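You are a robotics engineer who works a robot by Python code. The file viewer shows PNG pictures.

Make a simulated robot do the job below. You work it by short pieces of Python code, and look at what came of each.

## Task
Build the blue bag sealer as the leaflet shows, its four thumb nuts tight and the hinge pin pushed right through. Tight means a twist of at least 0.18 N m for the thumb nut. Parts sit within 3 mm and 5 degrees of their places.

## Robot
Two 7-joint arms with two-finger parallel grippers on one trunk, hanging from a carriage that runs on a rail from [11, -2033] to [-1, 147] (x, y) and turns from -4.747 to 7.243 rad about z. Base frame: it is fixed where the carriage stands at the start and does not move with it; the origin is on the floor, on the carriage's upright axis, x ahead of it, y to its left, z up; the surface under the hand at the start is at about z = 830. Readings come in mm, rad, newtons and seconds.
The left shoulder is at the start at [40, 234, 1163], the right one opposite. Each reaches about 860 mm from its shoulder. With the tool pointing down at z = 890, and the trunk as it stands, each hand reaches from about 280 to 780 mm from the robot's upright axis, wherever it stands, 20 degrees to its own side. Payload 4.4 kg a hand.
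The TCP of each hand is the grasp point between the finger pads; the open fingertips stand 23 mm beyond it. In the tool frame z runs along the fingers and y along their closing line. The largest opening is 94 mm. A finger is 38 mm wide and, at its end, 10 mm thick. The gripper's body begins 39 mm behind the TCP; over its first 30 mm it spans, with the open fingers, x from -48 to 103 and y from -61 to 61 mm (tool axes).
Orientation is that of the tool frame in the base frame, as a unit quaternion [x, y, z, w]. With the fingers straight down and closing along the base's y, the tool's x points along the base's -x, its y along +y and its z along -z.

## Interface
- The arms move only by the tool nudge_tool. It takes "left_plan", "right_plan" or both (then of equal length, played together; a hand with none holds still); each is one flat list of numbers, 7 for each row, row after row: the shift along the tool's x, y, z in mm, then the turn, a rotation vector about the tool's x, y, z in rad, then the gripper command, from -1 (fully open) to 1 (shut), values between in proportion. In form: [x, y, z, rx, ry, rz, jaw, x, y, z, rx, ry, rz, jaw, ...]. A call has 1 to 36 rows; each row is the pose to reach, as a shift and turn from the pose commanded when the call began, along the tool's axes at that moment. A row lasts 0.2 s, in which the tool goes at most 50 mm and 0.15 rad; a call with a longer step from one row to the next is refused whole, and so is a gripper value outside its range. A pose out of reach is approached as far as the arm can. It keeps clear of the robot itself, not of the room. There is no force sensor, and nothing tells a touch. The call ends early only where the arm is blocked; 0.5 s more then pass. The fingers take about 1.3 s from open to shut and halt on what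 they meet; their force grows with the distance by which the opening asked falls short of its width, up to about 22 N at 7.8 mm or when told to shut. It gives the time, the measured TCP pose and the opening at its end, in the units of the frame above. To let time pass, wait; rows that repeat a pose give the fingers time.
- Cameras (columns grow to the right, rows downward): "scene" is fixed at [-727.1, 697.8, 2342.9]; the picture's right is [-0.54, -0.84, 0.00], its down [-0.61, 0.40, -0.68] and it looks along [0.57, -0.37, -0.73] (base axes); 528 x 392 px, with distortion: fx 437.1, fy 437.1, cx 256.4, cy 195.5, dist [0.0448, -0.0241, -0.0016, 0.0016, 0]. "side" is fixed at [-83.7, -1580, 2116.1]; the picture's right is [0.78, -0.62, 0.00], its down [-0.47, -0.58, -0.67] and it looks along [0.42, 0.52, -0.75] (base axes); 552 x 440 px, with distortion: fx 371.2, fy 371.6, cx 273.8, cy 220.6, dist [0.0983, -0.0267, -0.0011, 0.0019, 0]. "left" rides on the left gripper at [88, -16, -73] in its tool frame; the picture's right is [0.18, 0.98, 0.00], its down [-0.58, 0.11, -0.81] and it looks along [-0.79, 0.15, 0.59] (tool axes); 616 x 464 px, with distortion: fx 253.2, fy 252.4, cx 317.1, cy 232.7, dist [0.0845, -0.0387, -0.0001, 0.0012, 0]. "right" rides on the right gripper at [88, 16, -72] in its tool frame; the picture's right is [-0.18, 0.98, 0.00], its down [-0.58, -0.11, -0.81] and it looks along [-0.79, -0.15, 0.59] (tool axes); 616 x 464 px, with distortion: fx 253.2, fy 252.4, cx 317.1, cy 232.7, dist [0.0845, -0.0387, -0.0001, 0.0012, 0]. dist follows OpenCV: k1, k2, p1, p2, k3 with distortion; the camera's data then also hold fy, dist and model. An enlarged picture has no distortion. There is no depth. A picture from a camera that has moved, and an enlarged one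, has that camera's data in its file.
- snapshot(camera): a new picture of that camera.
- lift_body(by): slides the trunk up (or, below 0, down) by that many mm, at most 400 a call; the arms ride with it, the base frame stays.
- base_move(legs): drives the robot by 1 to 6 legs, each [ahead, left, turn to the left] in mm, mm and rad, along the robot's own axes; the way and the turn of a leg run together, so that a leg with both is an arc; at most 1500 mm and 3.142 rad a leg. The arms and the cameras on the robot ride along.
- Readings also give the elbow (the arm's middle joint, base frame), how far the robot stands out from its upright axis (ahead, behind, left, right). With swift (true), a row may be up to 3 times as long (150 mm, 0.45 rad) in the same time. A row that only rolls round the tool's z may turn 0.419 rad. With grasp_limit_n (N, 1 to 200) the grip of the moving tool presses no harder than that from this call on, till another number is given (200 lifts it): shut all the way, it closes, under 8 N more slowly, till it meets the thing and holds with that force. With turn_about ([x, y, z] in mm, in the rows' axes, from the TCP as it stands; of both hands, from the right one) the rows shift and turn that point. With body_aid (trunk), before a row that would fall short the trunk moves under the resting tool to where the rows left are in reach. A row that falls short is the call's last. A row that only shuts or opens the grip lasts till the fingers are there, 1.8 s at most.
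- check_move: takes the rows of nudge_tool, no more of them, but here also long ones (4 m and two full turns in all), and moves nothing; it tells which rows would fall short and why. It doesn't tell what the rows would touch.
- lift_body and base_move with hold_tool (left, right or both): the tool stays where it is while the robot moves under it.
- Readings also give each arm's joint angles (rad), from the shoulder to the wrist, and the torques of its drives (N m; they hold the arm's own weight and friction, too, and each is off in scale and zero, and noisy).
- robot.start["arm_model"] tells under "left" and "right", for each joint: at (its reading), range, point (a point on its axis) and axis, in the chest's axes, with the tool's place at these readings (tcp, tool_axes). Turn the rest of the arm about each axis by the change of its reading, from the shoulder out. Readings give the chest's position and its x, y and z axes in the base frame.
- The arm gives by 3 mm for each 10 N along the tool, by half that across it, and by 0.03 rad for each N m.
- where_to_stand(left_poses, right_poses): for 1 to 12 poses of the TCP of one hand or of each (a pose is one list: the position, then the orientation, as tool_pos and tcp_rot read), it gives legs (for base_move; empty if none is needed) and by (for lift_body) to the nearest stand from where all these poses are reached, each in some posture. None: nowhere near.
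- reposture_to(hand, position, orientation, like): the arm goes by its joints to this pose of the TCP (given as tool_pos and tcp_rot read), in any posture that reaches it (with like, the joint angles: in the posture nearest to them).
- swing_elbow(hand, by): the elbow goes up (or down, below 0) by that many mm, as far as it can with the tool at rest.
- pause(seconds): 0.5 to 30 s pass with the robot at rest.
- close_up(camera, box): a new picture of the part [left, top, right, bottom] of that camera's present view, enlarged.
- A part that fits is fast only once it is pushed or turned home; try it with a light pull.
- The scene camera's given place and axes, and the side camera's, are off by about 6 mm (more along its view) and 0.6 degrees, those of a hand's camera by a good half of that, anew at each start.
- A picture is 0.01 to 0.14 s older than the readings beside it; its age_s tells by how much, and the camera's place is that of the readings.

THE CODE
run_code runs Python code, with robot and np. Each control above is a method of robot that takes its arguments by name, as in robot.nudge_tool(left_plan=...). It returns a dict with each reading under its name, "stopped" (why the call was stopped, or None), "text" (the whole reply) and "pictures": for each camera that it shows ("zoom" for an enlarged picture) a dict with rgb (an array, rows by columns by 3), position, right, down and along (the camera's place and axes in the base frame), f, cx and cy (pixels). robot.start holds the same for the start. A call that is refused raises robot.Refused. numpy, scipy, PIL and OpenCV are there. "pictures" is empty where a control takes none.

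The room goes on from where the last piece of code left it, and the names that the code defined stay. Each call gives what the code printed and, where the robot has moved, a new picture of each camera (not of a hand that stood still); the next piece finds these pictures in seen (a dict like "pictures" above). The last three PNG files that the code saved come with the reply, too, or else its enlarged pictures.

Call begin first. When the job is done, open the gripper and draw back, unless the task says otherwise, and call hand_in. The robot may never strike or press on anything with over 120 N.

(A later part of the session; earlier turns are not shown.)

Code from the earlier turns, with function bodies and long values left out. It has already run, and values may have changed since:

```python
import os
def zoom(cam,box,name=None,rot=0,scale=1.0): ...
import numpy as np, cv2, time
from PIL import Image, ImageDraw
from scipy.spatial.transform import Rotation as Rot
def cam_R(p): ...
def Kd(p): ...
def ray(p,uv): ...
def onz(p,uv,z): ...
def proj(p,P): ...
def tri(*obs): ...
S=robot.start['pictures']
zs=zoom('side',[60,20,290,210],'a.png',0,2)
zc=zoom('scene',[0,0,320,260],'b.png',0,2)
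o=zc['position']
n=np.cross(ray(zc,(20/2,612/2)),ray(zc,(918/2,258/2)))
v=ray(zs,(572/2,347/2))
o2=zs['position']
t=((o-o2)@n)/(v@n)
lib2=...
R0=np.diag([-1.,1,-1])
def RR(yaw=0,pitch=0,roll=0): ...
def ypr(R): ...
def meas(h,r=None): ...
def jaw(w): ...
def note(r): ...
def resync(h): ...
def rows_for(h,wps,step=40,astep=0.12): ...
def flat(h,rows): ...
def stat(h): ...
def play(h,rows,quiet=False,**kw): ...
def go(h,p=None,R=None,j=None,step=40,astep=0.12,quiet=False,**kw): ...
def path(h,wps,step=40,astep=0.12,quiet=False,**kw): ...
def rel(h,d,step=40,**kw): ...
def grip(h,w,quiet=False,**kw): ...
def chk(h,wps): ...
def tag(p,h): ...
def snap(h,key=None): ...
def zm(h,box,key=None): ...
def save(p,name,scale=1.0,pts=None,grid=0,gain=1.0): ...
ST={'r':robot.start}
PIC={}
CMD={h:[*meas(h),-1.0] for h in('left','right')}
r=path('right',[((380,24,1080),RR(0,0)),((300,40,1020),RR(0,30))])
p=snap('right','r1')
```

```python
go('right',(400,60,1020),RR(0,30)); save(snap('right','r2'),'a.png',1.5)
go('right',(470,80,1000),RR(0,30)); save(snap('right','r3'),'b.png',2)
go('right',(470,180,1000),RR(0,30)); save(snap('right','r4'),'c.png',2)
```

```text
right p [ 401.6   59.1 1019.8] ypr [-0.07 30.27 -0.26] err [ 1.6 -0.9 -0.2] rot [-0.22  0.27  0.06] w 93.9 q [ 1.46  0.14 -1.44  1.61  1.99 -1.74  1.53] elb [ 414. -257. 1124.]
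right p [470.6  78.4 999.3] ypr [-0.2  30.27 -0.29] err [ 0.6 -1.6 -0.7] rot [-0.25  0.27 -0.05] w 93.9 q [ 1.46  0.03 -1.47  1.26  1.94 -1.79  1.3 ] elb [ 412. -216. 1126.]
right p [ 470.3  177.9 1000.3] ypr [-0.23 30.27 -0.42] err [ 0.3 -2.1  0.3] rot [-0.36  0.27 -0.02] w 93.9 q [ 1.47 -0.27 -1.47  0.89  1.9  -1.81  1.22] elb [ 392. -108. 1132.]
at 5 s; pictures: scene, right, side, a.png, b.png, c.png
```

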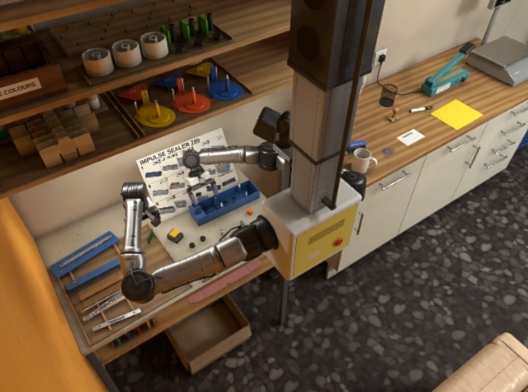

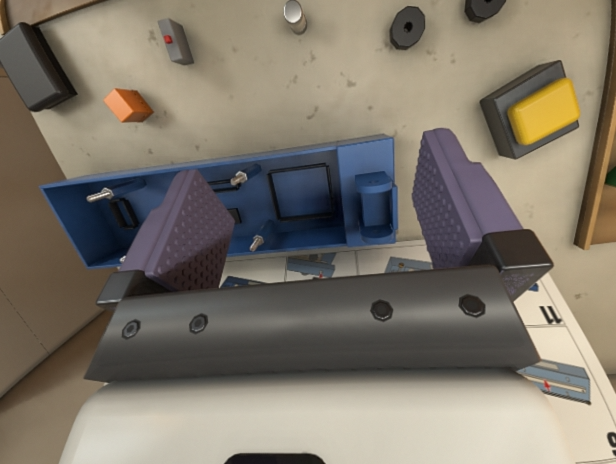

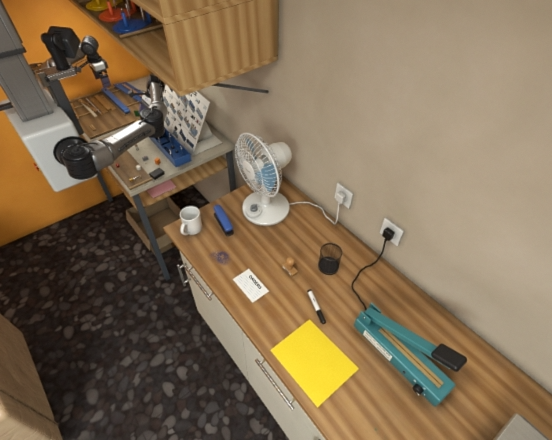

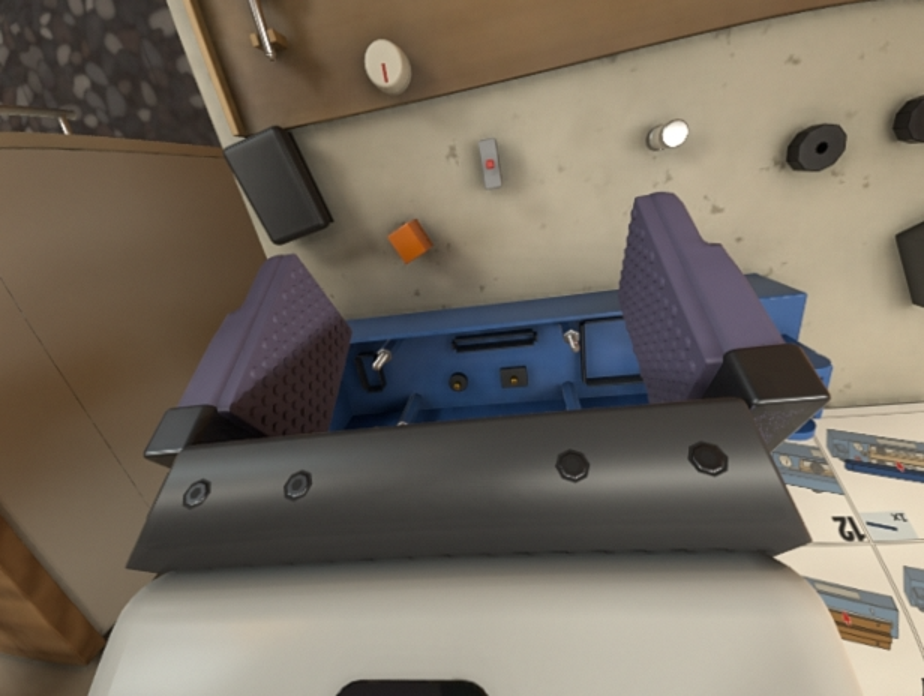

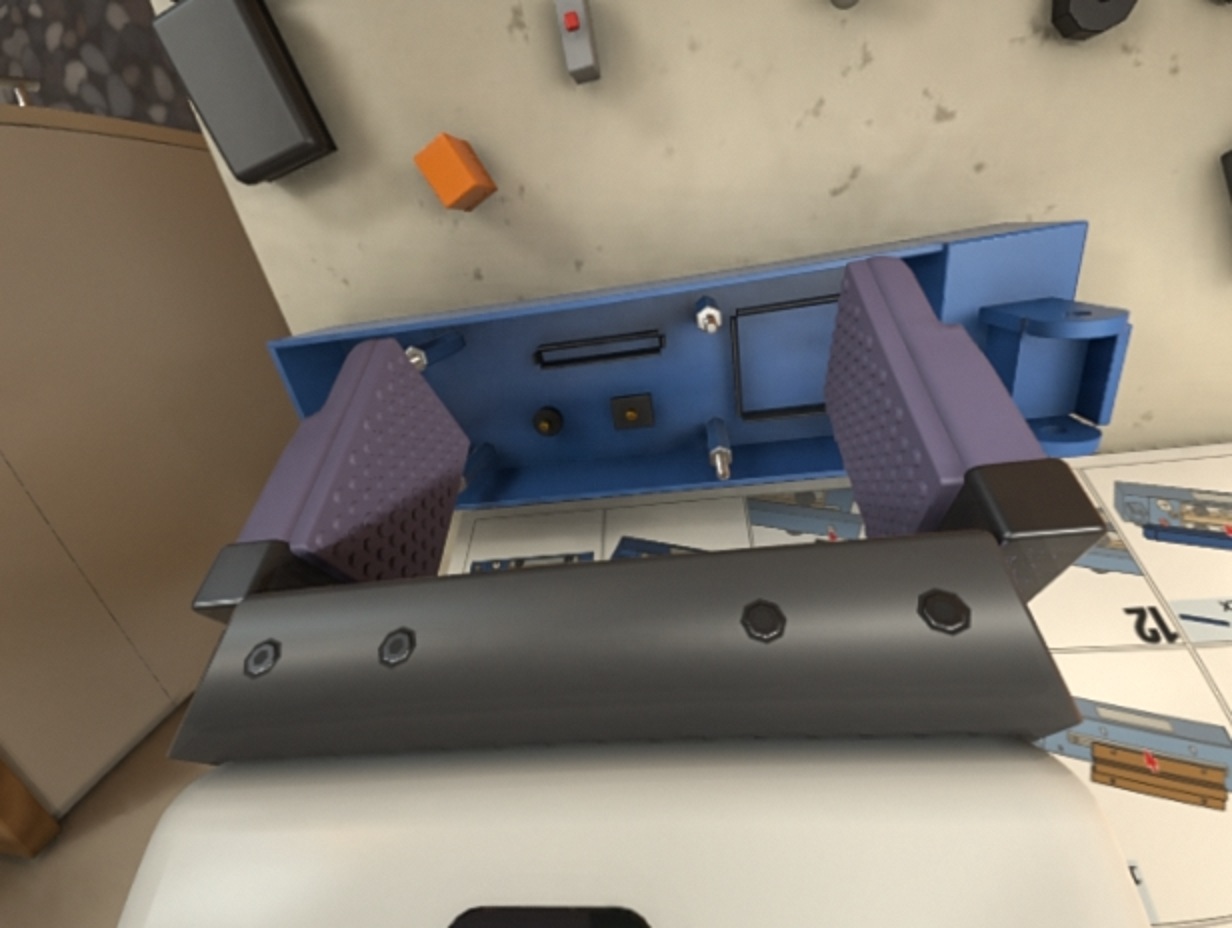

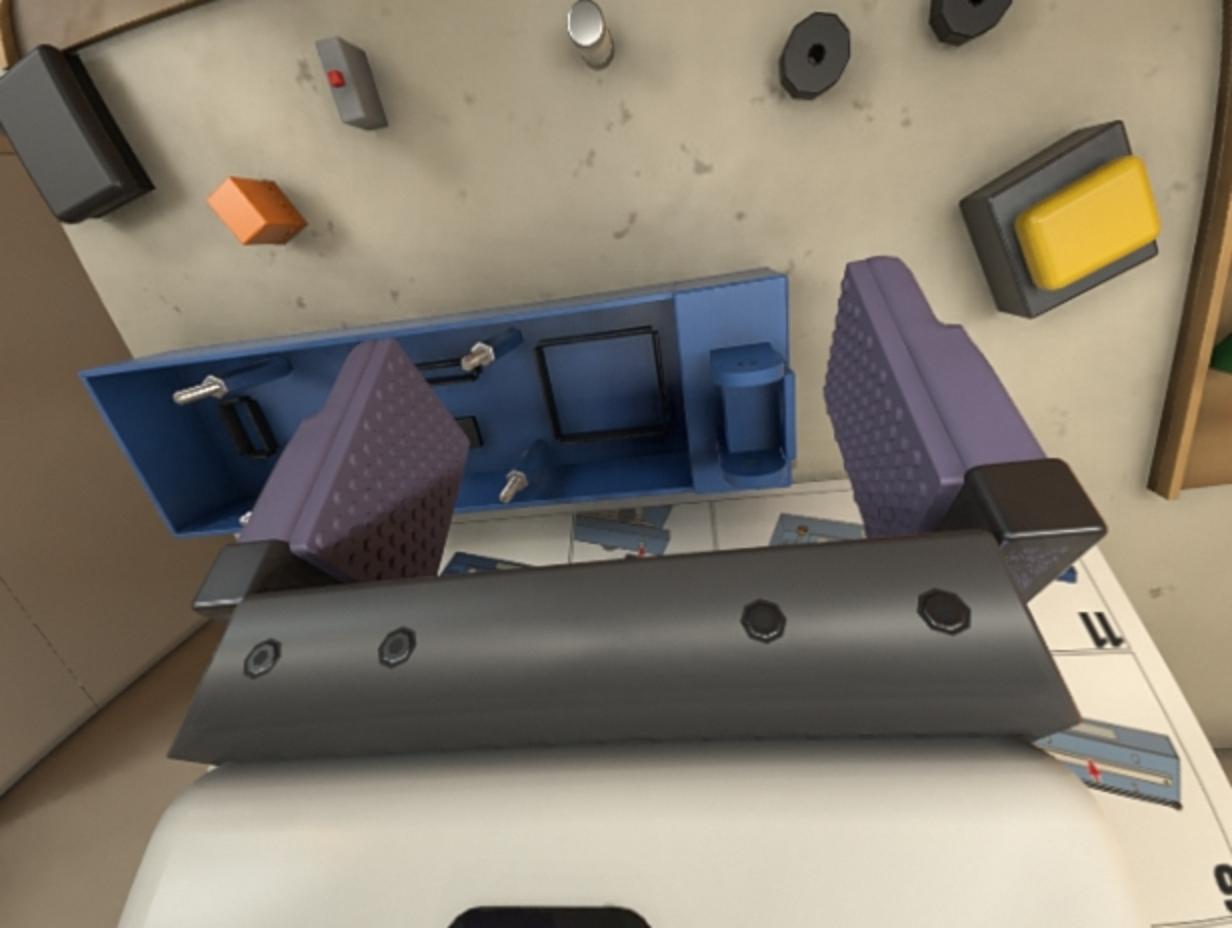

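```python
p=PIC['r4']; tp,tR=p['tool']
np.set_printoptions(precision=4)
for k in['r1','r2','r3','r4']:
    p=PIC[k]; tp,tR=p['tool']
    print(tR.T@(p['position']-tp), (tR.T@cam_R(p)).T.ravel(), p['along'])
np.set_printoptions(precision=2)
go('right',(400,60,1020),RR(0,20))
go('left',(340,600,1030),RR(0,25)); save(snap('left','l1'),'a.png',2)
go('left',(460,600,1030),RR(0,25)); save(snap('left','l2'),'b.png',2)
```

```text
[ 87.1971  15.8008 -71.8074] [-0.184   0.9829 -0.0022 -0.5784 -0.1101 -0.8083 -0.7948 -0.1475  0.5887] [ 0.3895 -0.1518 -0.9084]
[ 87.7066  16.3283 -72.5445] [-0.1849  0.9828 -0.0011 -0.5808 -0.1102 -0.8066 -0.7928 -0.1485  0.5911] [ 0.3869 -0.1516 -0.9096]
[ 85.8763  16.8991 -73.5101] [-0.1839  0.9829 -0.0002 -0.5812 -0.1089 -0.8064 -0.7927 -0.1482  0.5913] [ 0.3864 -0.1525 -0.9097]
[ 86.8244  15.7088 -73.5661] [-0.1818  0.9833 -0.0014 -0.5786 -0.1081 -0.8084 -0.7951 -0.1462  0.5886] [ 0.39   -0.1521 -0.9082]
right p [ 401.3   59.1 1018.5] ypr [-0.22 19.81  0.08] err [ 1.3 -0.9 -1.5] rot [ 0.07 -0.19 -0.25] w 93.9 q [ 1.51  0.16 -1.49  1.7   1.87 -1.66  1.57] elb [ 414. -262. 1146.]
left p [ 339.9  599.9 1028.3] ypr [ 0.22 24.82 -0.07] err [-0.1 -0.1 -1.7] rot [-0.06 -0.18  0.25] w 94.0 q [ 1.28  1.54 -1.27  1.67  1.62 -2.01  0.14] elb [  81.  608. 1172.]
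left p [ 459.4  598.5 1029.3] ypr [ 0.22 24.82 -0.07] err [-0.6 -1.5 -0.7] rot [-0.06 -0.18  0.25] w 94.0 q [ 1.44  1.21 -1.4   1.23  1.52 -2.03  0.02] elb [ 202.  573. 1168.]
at 12 s; pictures: scene, right, left, side, a.png, b.png
```

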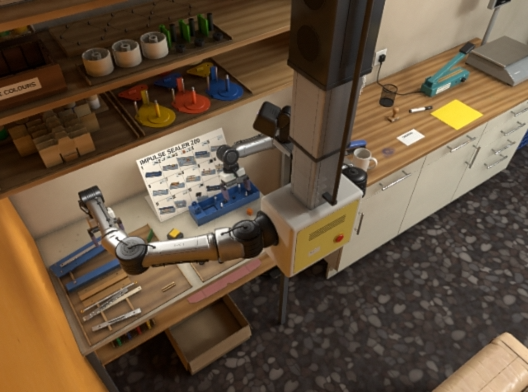

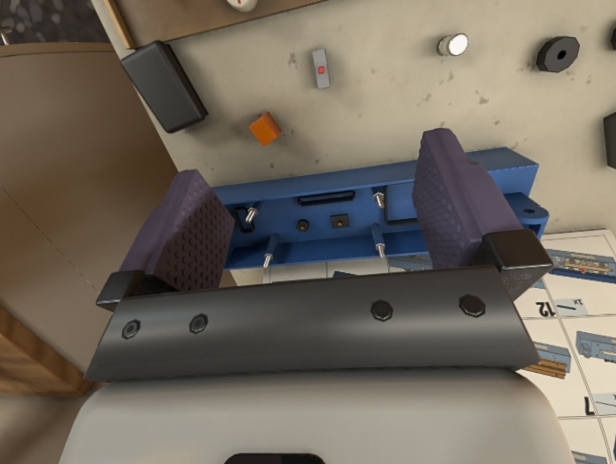

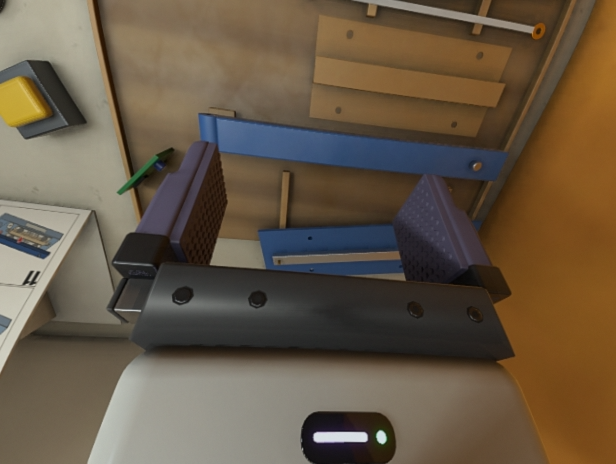

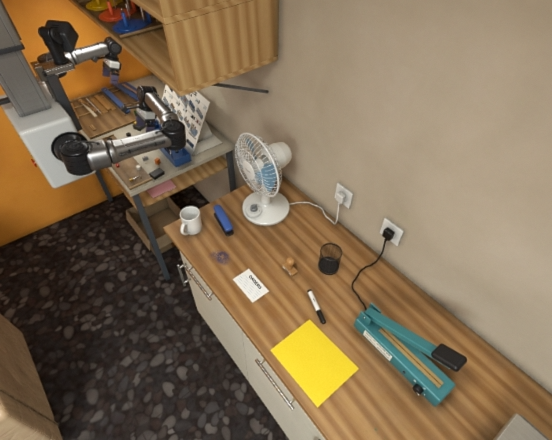

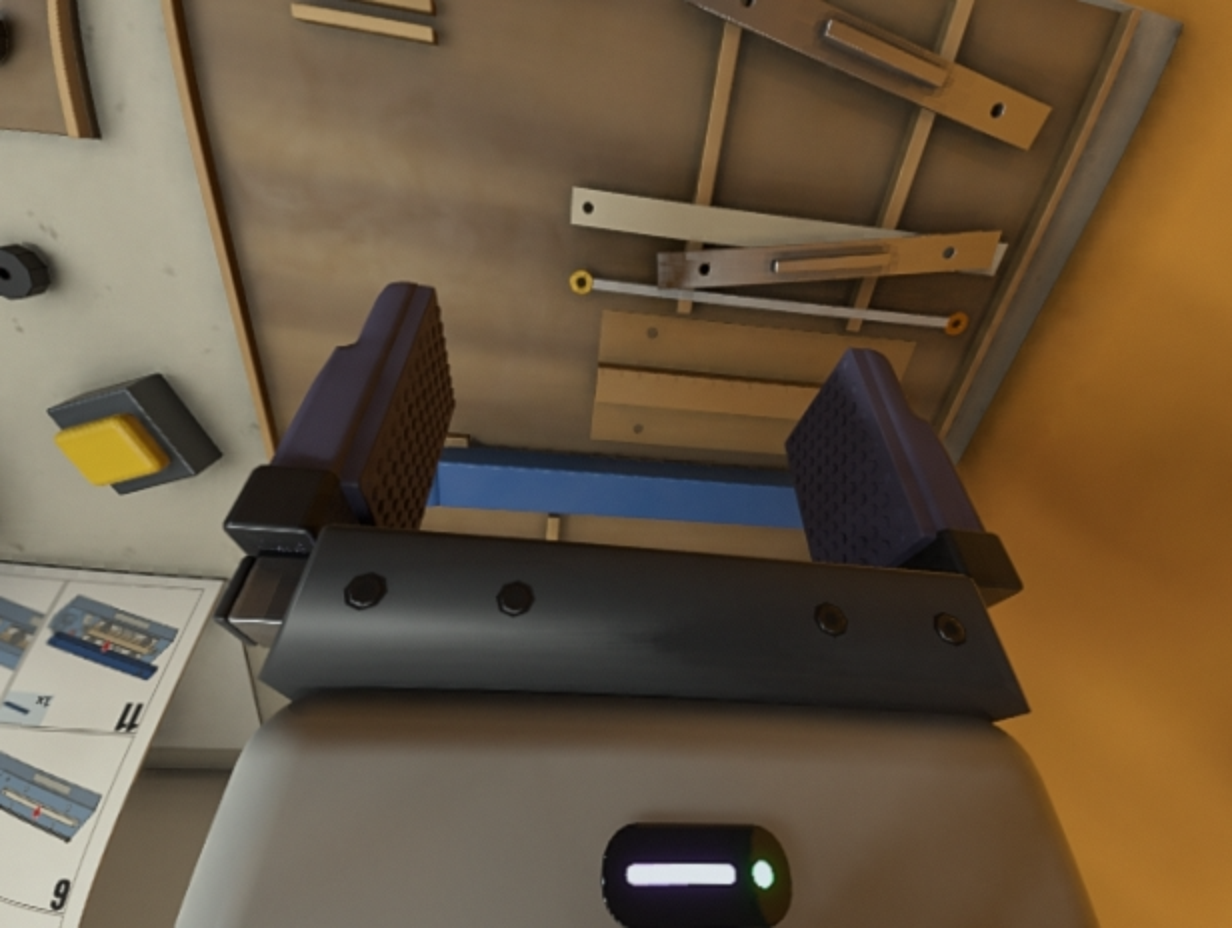

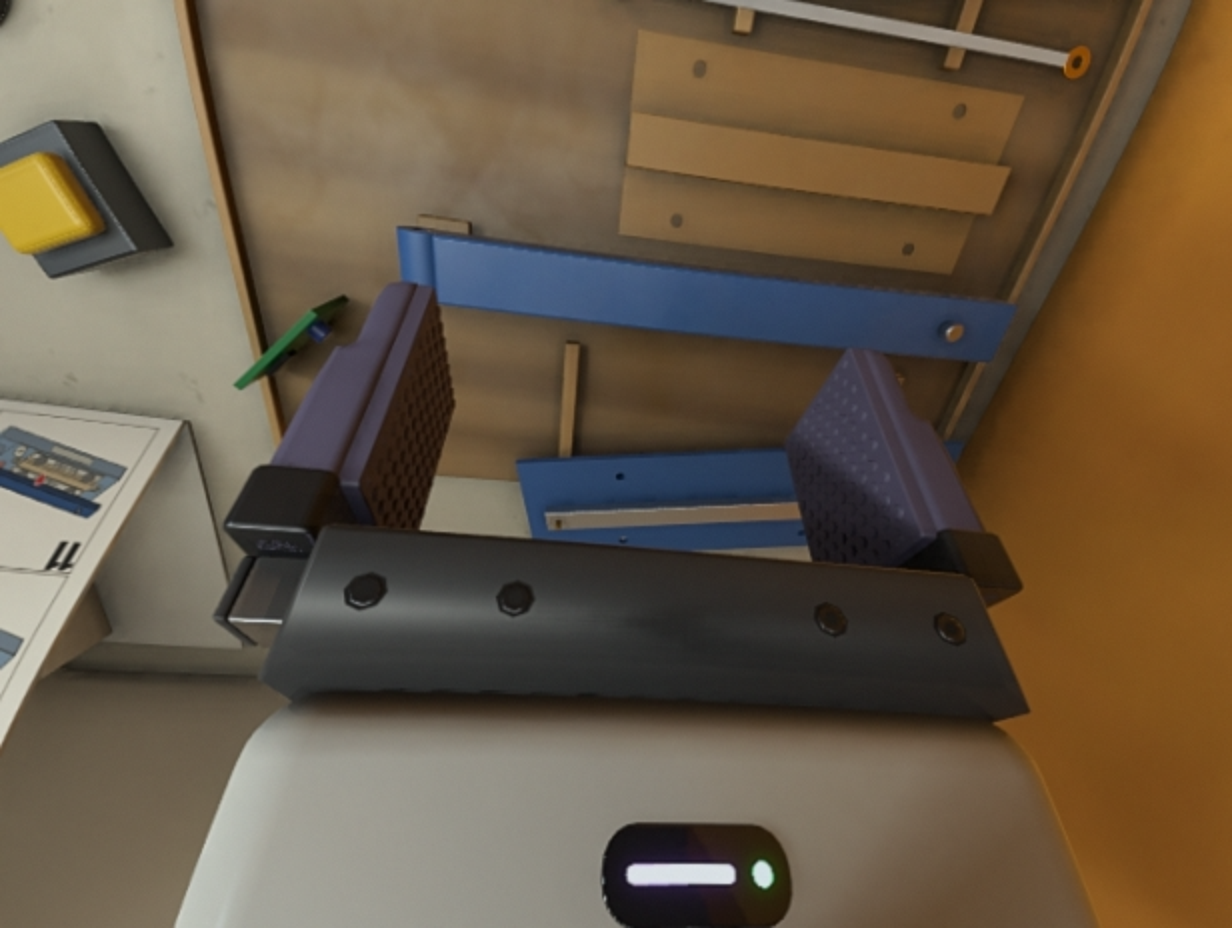

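```python
np.set_printoptions(precision=4)
r=robot.snapshot(camera='left'); print(r.keys()); print(r['text'])
print(r['pictures']['left']['position'],r['pictures']['left']['along'],PIC['l2']['position'],PIC['l2']['along'],seen['left']['position'],seen['left']['along'])
for i in range(3):
    r=robot.pause(seconds=0.5); print(r['left_tool_pos'],r['left_tcp_rot'],r['right_tool_pos'],r['right_tcp_rot'],r['left_joint angles'],r['chest position'],r['robot x, y, heading'])
    p=robot.snapshot(camera='left')['pictures']['left']; print(p['position'],p['along'])
    tp,tR=meas('left',r);print(tR.T@(p['position']-tp), (tR.T@cam_R(p)).T.ravel())
np.set_printoptions(precision=2)
print(os.listdir('pics')[:10])
```

```text
dict_keys(['stopped', 'text', 'taken', 'pictures'])
taken
[ 410.9  583.1 1134.4] [ 0.4718  0.15   -0.8689] [ 410.9  583.1 1134.4] [ 0.4718  0.15   -0.8689] [ 410.9  583.1 1134.4] [ 0.4718  0.15   -0.8689]
[460.5, 599.8, 1030.0] [-0.001, 0.977, 0.001, -0.212] [400.8, 58.7, 1018.7] [0.002, 0.985, -0.001, -0.172] [1.436, 1.208, -1.396, 1.229, 1.518, -2.03, 0.021] [-0.8, 0.6, 1185.9] [-0.2, 0.9, -0.006]
[ 410.   583.  1133.7] [ 0.4744  0.15   -0.8675]
[ 88.978  -16.4759 -73.4686] [ 0.1839  0.983   0.0014 -0.5827  0.1101 -0.8052 -0.7916  0.1472  0.593 ]
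[460.5, 599.8, 1030.0] [-0.001, 0.977, 0.001, -0.212] [400.9, 58.7, 1018.7] [0.002, 0.985, -0.001, -0.172] [1.436, 1.208, -1.396, 1.23, 1.518, -2.03, 0.021] [-0.7, 0.6, 1185.9] [-0.2, 0.9, -0.006]
[ 409.9  583.  1133.7] [ 0.4744  0.1498 -0.8675]
[ 89.069  -16.4757 -73.4272] [ 0.1837  0.983   0.0015 -0.5827  0.1102 -0.8052 -0.7916  0.147   0.5931]
[460.5, 599.8, 1030.1] [-0.001, 0.977, 0.001, -0.212] [401.0, 58.7, 1018.7] [0.002, 0.985, -0.001, -0.172] [1.436, 1.21, -1.396, 1.23, 1.518, -2.03, 0.021] [-0.7, 0.6, 1185.9] [-0.2, 0.9, -0.006]
[ 410.   583.1 1133.7] [ 0.4744  0.1499 -0.8675]
[ 88.9363 -16.3761 -73.3775] [ 0.1838  0.983   0.0016 -0.5827  0.1103 -0.8052 -0.7916  0.1471  0.5931]
['011_zoom.png', '001_scene.png', '021_right.json', '032_left.json', '001_right.png', '007_zoom.json', '019_side.png', '016_right.json', '012_zoom.json', '004_zoom.png']
at 13 s; pictures: scene, side
```

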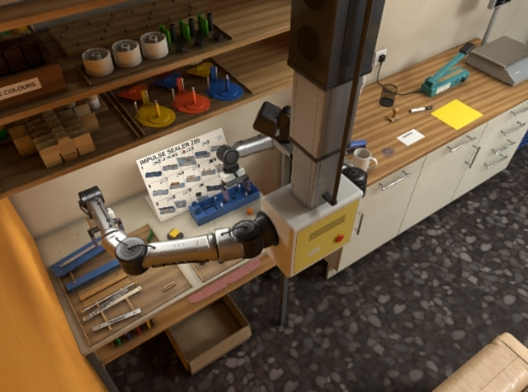

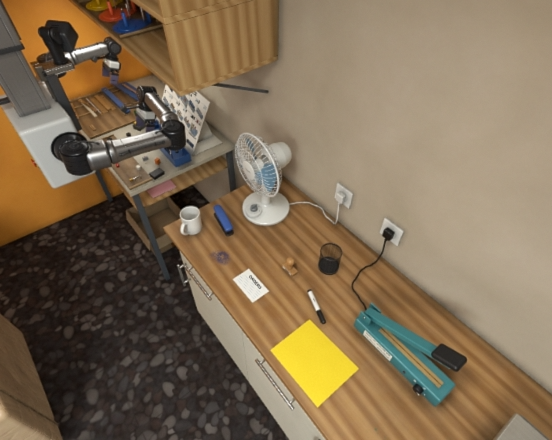

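```python
lib3=r'''
def pano(h,key=None,box=(0,0,616,290),nx=2,ny=1):
    x0,y0,x1,y1=box; T=[]
    for j in range(ny):
        for i in range(nx):
            b=[max(0,x0+(x1-x0)*i/nx-4),max(0,y0+(y1-y0)*j/ny-4),min(616,x0+(x1-x0)*(i+1)/nx+4),min(464,y0+(y1-y0)*(j+1)/ny+4)]
            T.append(zm(h,b))
    if len(T)==1: P=T[0]
    else:
        f=float(np.median([t['f'] for t in T]))
        lo=np.min([[(-t['cx'])/t['f'],(-t['cy'])/t['f']] for t in T],0)
        hi=np.max([[(t['rgb'].shape[1]-1-t['cx'])/t['f'],(t['rgb'].shape[0]-1-t['cy'])/t['f']] for t in T],0)
        W,H=((hi-lo)*f).astype(int); cx,cy=-lo*f
        acc=np.zeros((H,W,3));ws=np.zeros((H,W))
        for t in T:
            s=f/t['f'];M=np.array([[s,0,cx-s*t['cx']],[0,s,cy-s*t['cy']]])
            hh,ww=t['rgb'].shape[:2]
            w=np.minimum.outer(np.minimum(np.arange(hh),np.arange(hh)[::-1]),np.minimum(np.arange(ww),np.arange(ww)[::-1])).astype(np.float32)
            w=cv2.warpAffine(w,M,(int(W),int(H)))
            acc+=cv2.warpAffine(t['rgb'],M,(int(W),int(H)),flags=cv2.INTER_CUBIC,borderMode=cv2.BORDER_REPLICATE)*w[...,None];ws+=w
        P=dict(T[0]);P.update(rgb=(acc/np.maximum(ws,1e-6)[...,None]).clip(0,255).astype(np.uint8),f=f,cx=cx,cy=cy)
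    P['cmd']=(CMD[h][0].copy(),CMD[h][1].copy()) if h in CMD else None
    if key: PIC[key]=P
    return P
'''
open('lib3.py','w').write(lib3); exec(lib3)
t=time.time()
P=pano('right','cr0'); print(time.time()-t,P['rgb'].shape,P['f'],P['position'])
views=[((400,100,1000),RR(0,0)),((380,140,1000),RR(0,-10,10)),((420,60,1000),RR(40,10)),((470,30,1000),RR(90,15)),((480,120,1010),RR(90,25))]
chk('right',views)
save(P,'a.png')
```

```text
4.138617753982544 (474, 1049, 3) 384.9 [ 343.8   76.7 1117.3]
every row is in reach
at 13 s; pictures: scene, side, a.png
```

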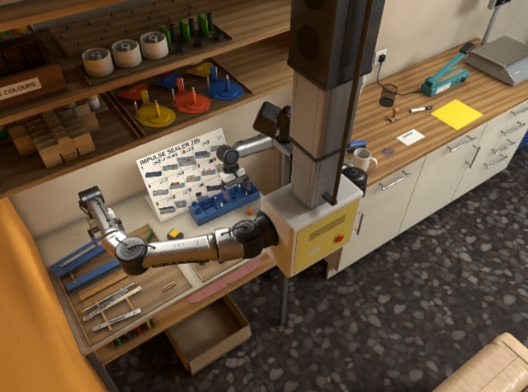

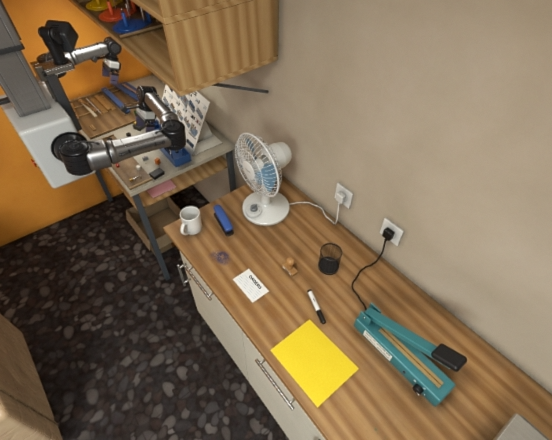

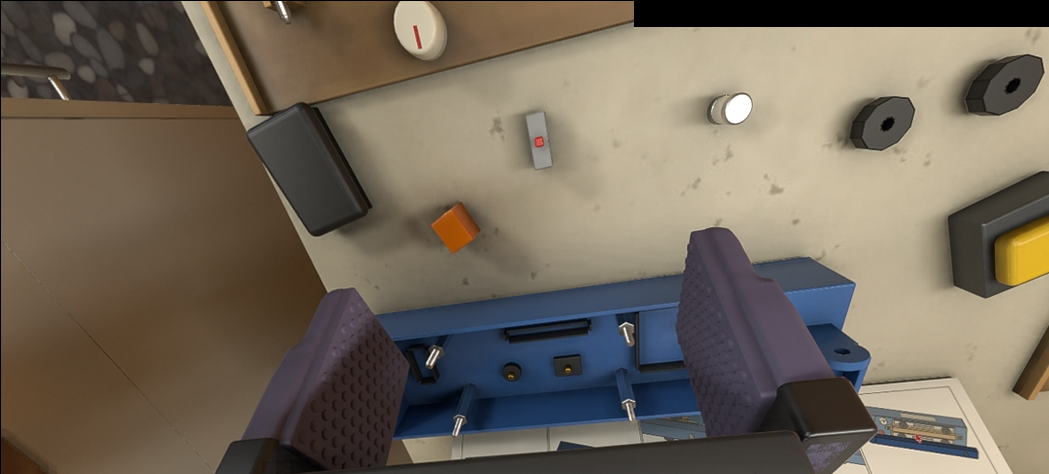

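```python
views=[((400,100,1000),RR(0,0)),((330,140,970),RR(0,-5,10)),((340,100,960),RR(0,25,-10)),((380,80,980),RR(40,10)),((420,60,1000),RR(90,15)),((400,140,970),RR(90,0)),((420,130,1000),RR(135,10))]
chk('right',views)
ims=[]
for i,(p_,R_) in enumerate(views):
    go('right',p_,R_); P=pano('right','cr%d'%(i+1)); ims.append(cv2.resize(P['rgb'],(700,316)))
ims.append(np.zeros_like(ims[0]))
save(np.vstack([np.hstack(ims[i:i+2]) for i in range(0,8,2)]),'a.png')
```

```text
every row is in reach
right p [402.8  98.9 999.8] ypr [ 0.   -0.11 -0.23] err [ 2.8 -1.1 -0.2] rot [-0.23 -0.11 -0.  ] w 93.9 q [ 1.52  0.06 -1.58  1.77  1.51 -1.57  1.71] elb [ 416. -226. 1165.]
right p [331.2 140.1 970.2] ypr [-0.32 -5.04  9.78] err [1.2 0.1 0.2] rot [-0.22 -0.04 -0.34] w 93.9 q [ 1.44 -0.01 -1.64  1.94  1.28 -1.44  1.96] elb [ 409. -200. 1134.]
right p [340.9 100.3 959. ] ypr [ -0.02  24.81 -10.22] err [ 0.9  0.3 -1. ] rot [-0.2  -0.19  0.08] w 93.9 q [ 1.38 -0.01 -1.6   1.65  1.82 -1.7   1.65] elb [ 406. -197. 1112.]
right p [380.4  78.7 980.2] ypr [40.13  9.84 -0.19] err [ 0.4 -1.3  0.2] rot [-0.04 -0.24  0.16] w 93.9 q [ 1.46  0.07 -1.58  1.77  1.6  -1.67  1.01] elb [ 414. -229. 1141.]
right p [420.9  58.5 998.7] ypr [90.19 15.11  0.19] err [ 0.9 -1.5 -1.3] rot [-0.11  0.18  0.14] w 93.9 q [ 1.55  0.06 -1.63  1.7   1.56 -1.78  0.07] elb [ 416. -226. 1175.]
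right p [402.  139.7 969.4] ypr [90.16 -0.08 -0.08] err [ 2.  -0.3 -0.6] rot [ 0.08 -0.08  0.16] w 93.9 q [ 1.49 -0.04 -1.64  1.65  1.48 -1.52  0.12] elb [ 411. -189. 1153.]
right p [ 422.9  131.  1000.1] ypr [135.    10.14  -0.1 ] err [2.9 1.  0.1] rot [-0.03 -0.17  0.02] w 93.9 q [ 1.59 -0.07 -1.66  1.62  1.48 -1.61 -0.66] elb [ 409. -176. 1191.]
at 24 s; pictures: scene, right, side, a.png
```

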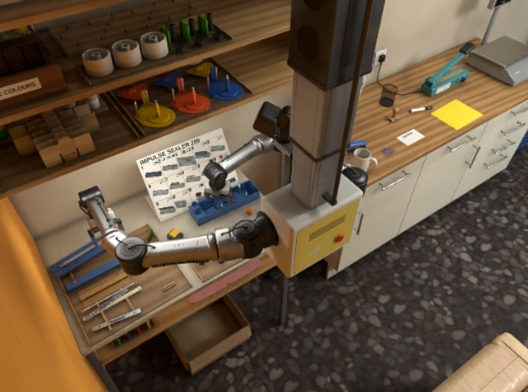

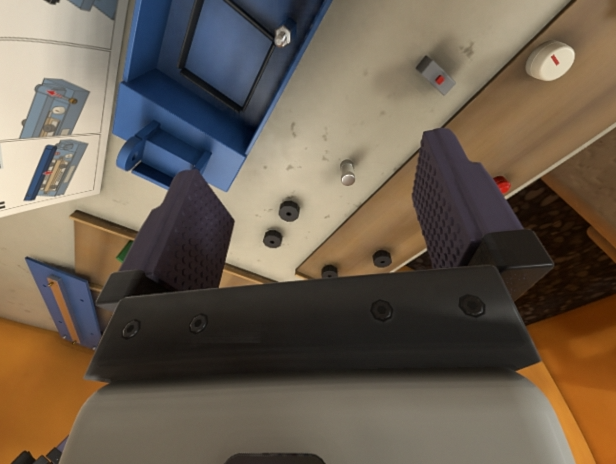

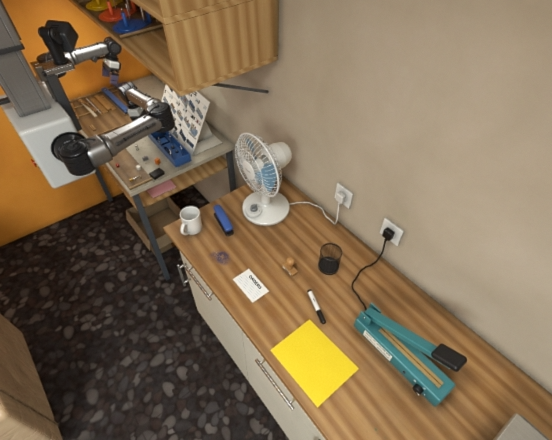

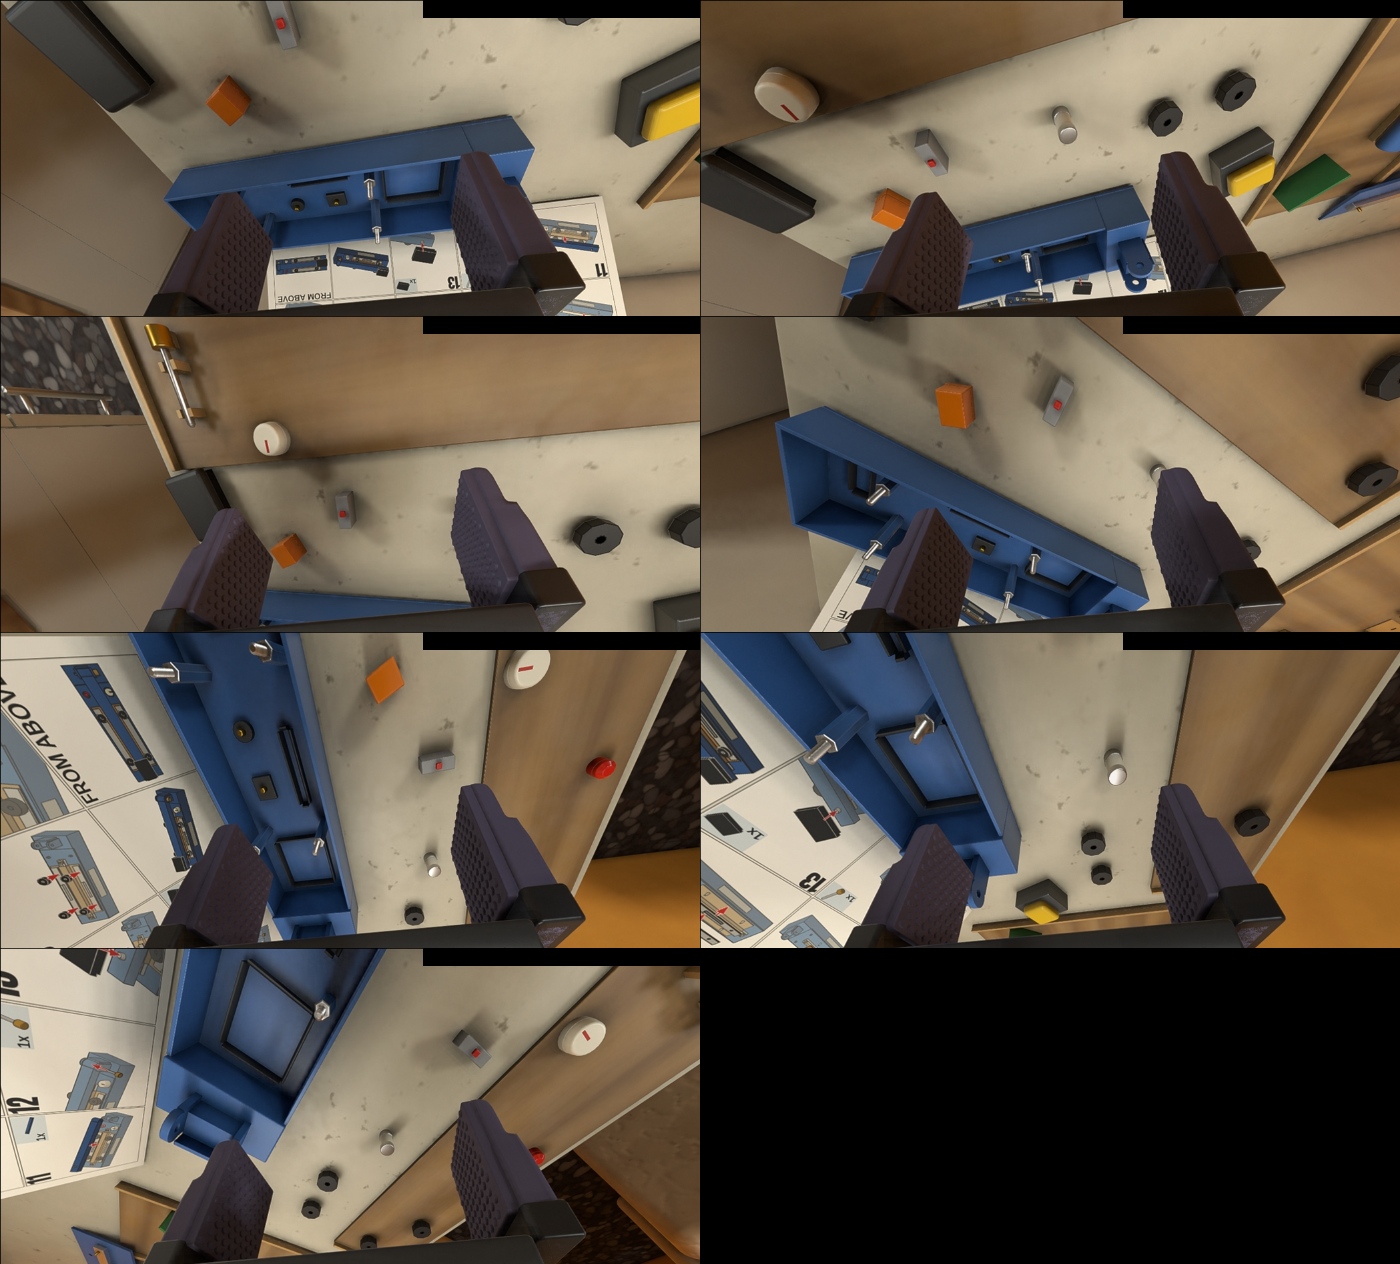

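```python
for n_,uv,z_ in [('fanbase',(265,208),900),('mug',(190,228),900)]: print(n_,onz(S['side'],uv,z_))
print(tri((S['side'],(190,214)),(S['scene'],(361,154))))
path('right',[((400,60,1030),RR(60,0)),((340,-80,1050),RR(0,0))])
views=[((400,380,1020),RR(0,15)),((380,230,990),RR(0,0)),((350,200,970),RR(0,25,-10)),((400,240,990),RR(-45,10)),((440,230,1000),RR(-90,15)),((400,170,970),RR(-90,0,-5)),((420,150,1000),RR(-135,10))]
chk('left',views)
```

```text
fanbase [ 610.68 -648.82  900.  ]
mug [ 286.26 -541.53  900.  ]
(array([ 299.16, -543.95,  979.87]), [1.61, 1.61])
right p [ 342.3  -80.9 1049.4] ypr [-0.23 -0.34 -0.11] err [ 2.3 -0.9 -0.6] rot [-0.11 -0.34 -0.23] w 93.9 q [ 1.63  0.56 -1.54  2.32  1.65 -1.59  1.77] elb [ 372. -407. 1207.]
every row is in reach
at 28 s; pictures: scene, right, side
```

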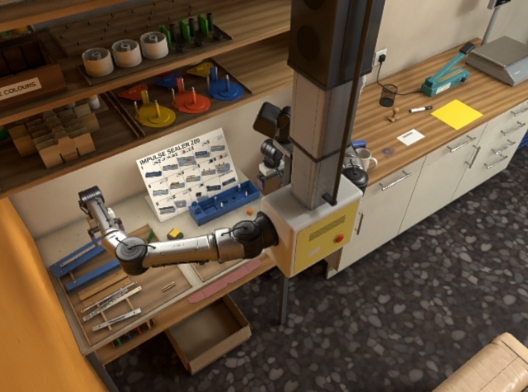

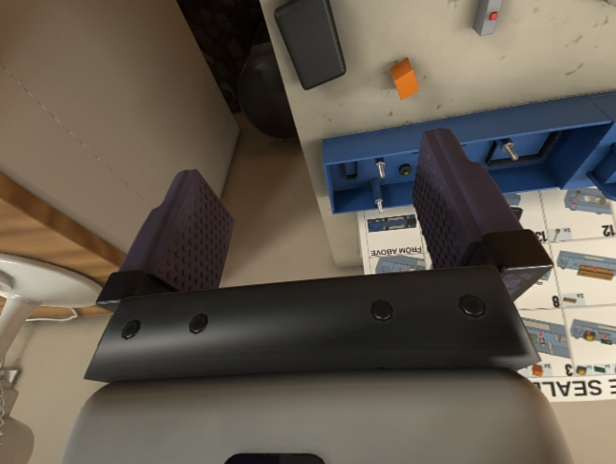

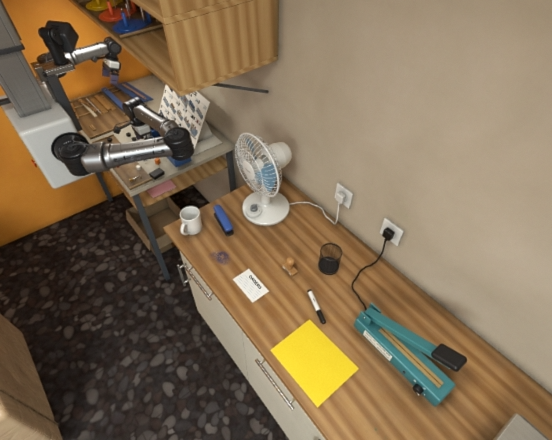

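```python
pano('right','cr8')
ims=[]
for i,(p_,R_) in enumerate(views):
    go('left',p_,R_); P=pano('left','cl%d'%(i+1)); ims.append(cv2.resize(P['rgb'],(700,316)))
ims.append(np.zeros_like(ims[0]))
save(np.vstack([np.hstack(ims[i:i+2]) for i in range(0,8,2)]),'a.png')
```

```text
left p [ 399.6  379.8 1020.5] ypr [ 0.13 14.82  0.13] err [-0.4 -0.2  0.5] rot [ 0.13 -0.18  0.1 ] w 94.0 q [ 1.33  1.25 -1.31  2.02  1.7  -1.82  0.79] elb [ 183.  581. 1158.]
left p [380.5 227.7 988.3] ypr [ 0.23 -0.46 -0.23] err [ 0.5 -2.3 -1.7] rot [-0.23 -0.46  0.23] w 94.0 q [ 1.38  1.01 -1.45  2.32  1.46 -1.61  1.31] elb [ 260.  533. 1143.]
left p [350.6 198.9 968.4] ypr [-0.06 24.8  -9.88] err [ 0.6 -1.1 -1.6] rot [ 0.11 -0.2  -0.11] w 94.0 q [ 1.28  0.95 -1.43  2.17  1.84 -1.57  1.25] elb [ 276.  522. 1112.]
left p [399.8 238.5 988.7] ypr [-44.97  10.02   0.2 ] err [-0.2 -1.5 -1.3] rot [ 0.15 -0.12 -0.01] w 94.0 q [ 1.39  0.93 -1.45  2.18  1.54 -1.77  0.46] elb [ 282.  519. 1137.]
left p [440.4 230.  999.6] ypr [-89.8   15.19   0.27] err [ 0.4  0.  -0.4] rot [ 0.19 -0.26  0.13] w 94.0 q [ 1.55  0.83 -1.58  2.11  1.46 -1.8  -0.3 ] elb [ 316.  491. 1163.]
left p [401.  169.3 969.9] ypr [-90.08  -0.    -4.7 ] err [ 1.  -0.7 -0.1] rot [-0.   -0.3  -0.08] w 94.0 q [ 1.42  0.8  -1.51  2.18  1.54 -1.61 -0.2 ] elb [ 321.  483. 1128.]
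left p [ 420.9  149.9 1001. ] ypr [-134.98   10.16    0.36] err [ 0.9 -0.1  1. ] rot [-0.14 -0.37 -0.04] w 94.0 q [ 1.53  0.7  -1.56  2.2   1.39 -1.69 -0.86] elb [ 347.  451. 1162.]
at 39 s; pictures: scene, left, side, a.png
```

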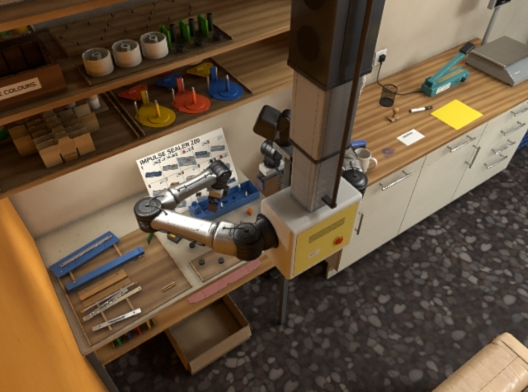

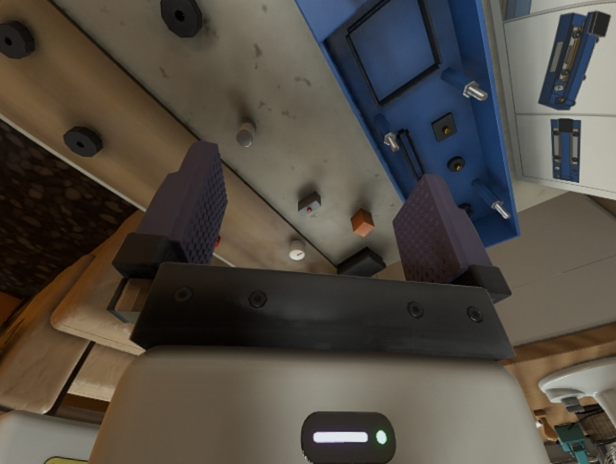

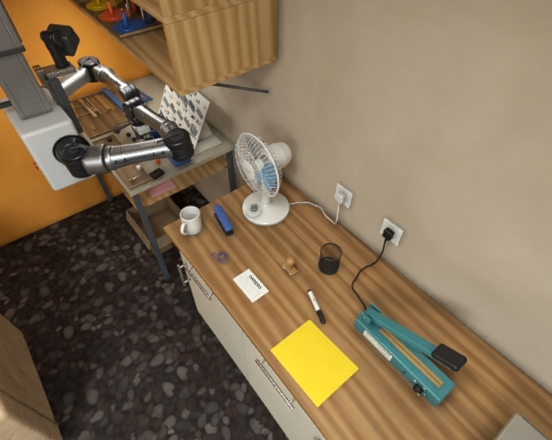

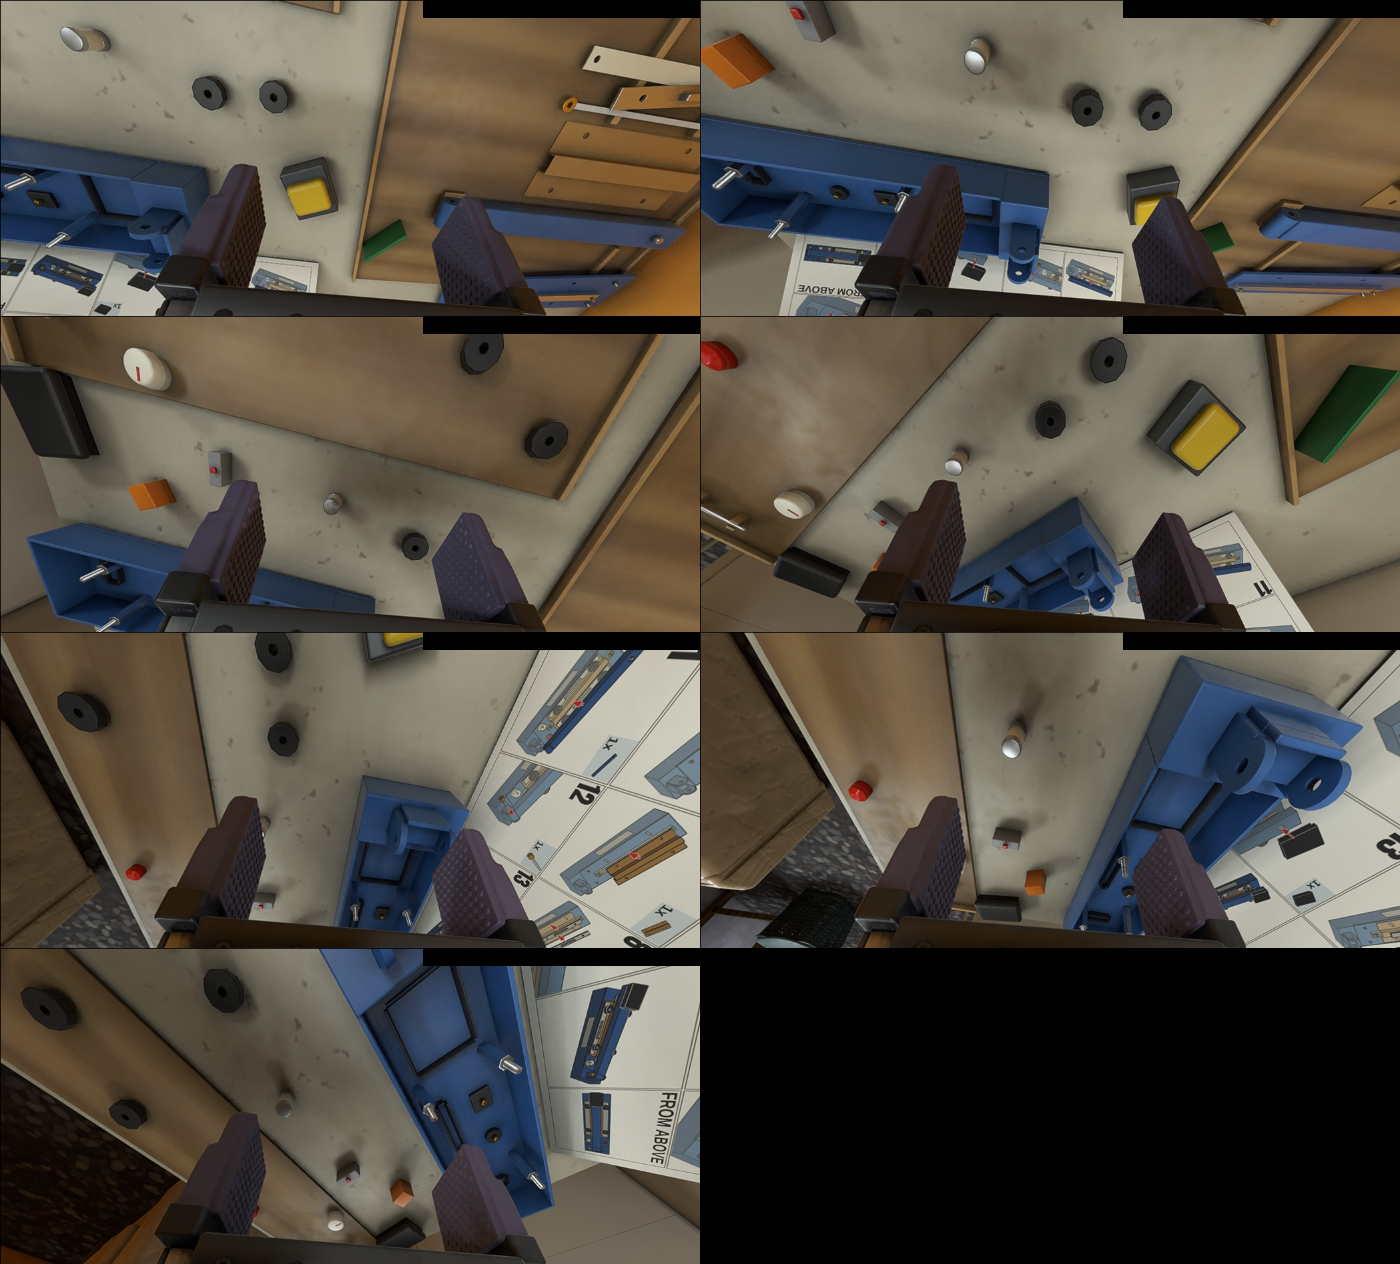

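```python
lib4=r'''
def pproj(p,P):
    Q=(P-p['position'])@cam_R(p); z=np.maximum(Q[...,2],1e-3)
    x=Q[...,0]/z;y=Q[...,1]/z
    d=p.get('dist')
    if d is not None:
        r2=np.minimum(x*x+y*y,3.0);k=1+d[0]*r2+d[1]*r2*r2
        x,y=x*k+2*d[2]*x*y+d[3]*(r2+2*x*x),y*k+d[2]*(r2+2*y*y)+2*d[3]*x*y
    return np.stack([p['f']*x+p['cx'],p.get('fy',p['f'])*y+p['cy']],-1)
def ortho(p,O,U,V,W,H,s=2.0):
    "pixel (c,r) <-> O+U*c/s+V*r/s"
    c,r=np.meshgrid(np.arange(int(W*s))/s,np.arange(int(H*s))/s)
    P=np.array(O,float)+c[...,None]*np.array(U,float)+r[...,None]*np.array(V,float)
    uv=pproj(p,P).astype(np.float32)
    return cv2.remap(p['rgb'],uv[...,0],uv[...,1],cv2.INTER_CUBIC)
def topv(p,z,x0,x1,y0,y1,s=2.0,grid=0,gain=1.0):
    "seen from the robot: up=+x, left=+y. pixel (c,r): y=y1-c/s, x=x1-r/s"
    im=ortho(p,(x1,y1,z),(0,-1,0),(-1,0,0),y1-y0,x1-x0,s)
    if gain!=1: im=(255*(im/255.)**(1/gain)).astype(np.uint8)
    if grid:
        for x in np.arange(np.ceil(x0/grid)*grid,x1+.01,grid):
            r=int(round((x1-x)*s)); cv2.line(im,(0,r),(8,r),(255,255,0),1); cv2.putText(im,'%d'%x,(10,r+4),0,0.35,(255,255,0),1)
            for y in np.arange(np.ceil(y0/grid)*grid,y1+.01,grid):
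                c=int(round((y1-y)*s)); cv2.circle(im,(c,r),1,(255,255,0),-1)
        for y in np.arange(np.ceil(y0/grid)*grid,y1+.01,grid):
            c=int(round((y1-y)*s)); cv2.line(im,(c,0),(c,8),(255,255,0),1); cv2.putText(im,'%d'%y,(c-10,20),0,0.35,(255,255,0),1)
    return im
'''
open('lib4.py','w').write(lib4); exec(lib4)
keys=['cr%d'%i for i in range(9)]+['cl%d'%i for i in range(1,8)]
ims=[topv(PIC[k],830,300,580,-80,440,0.7) for k in keys]
save(np.vstack([np.hstack(ims[i:i+4]) for i in range(0,16,4)]),'a.png')
# leaflet plane by SIFT
sift=cv2.SIFT_create(); bf=cv2.BFMatcher()
def feats(p):
    g=cv2.cvtColor(p['rgb'],cv2.COLOR_RGB2GRAY); return sift.detectAndCompute(g,None)
Ol=np.array([575,380,830.]);Ul=np.array([0,-1,0.]);Vl=np.array([149,0,254.]);Vl/=np.linalg.norm(Vl)
ims=[ortho(PIC[k],Ol+Vl*300,Ul,-Vl,440,310,0.8) for k in keys]
save(np.vstack([np.hstack(ims[i:i+4]) for i in range(0,16,4)]),'b.png')
```

```text
at 39 s; pictures: a.png, b.png
```

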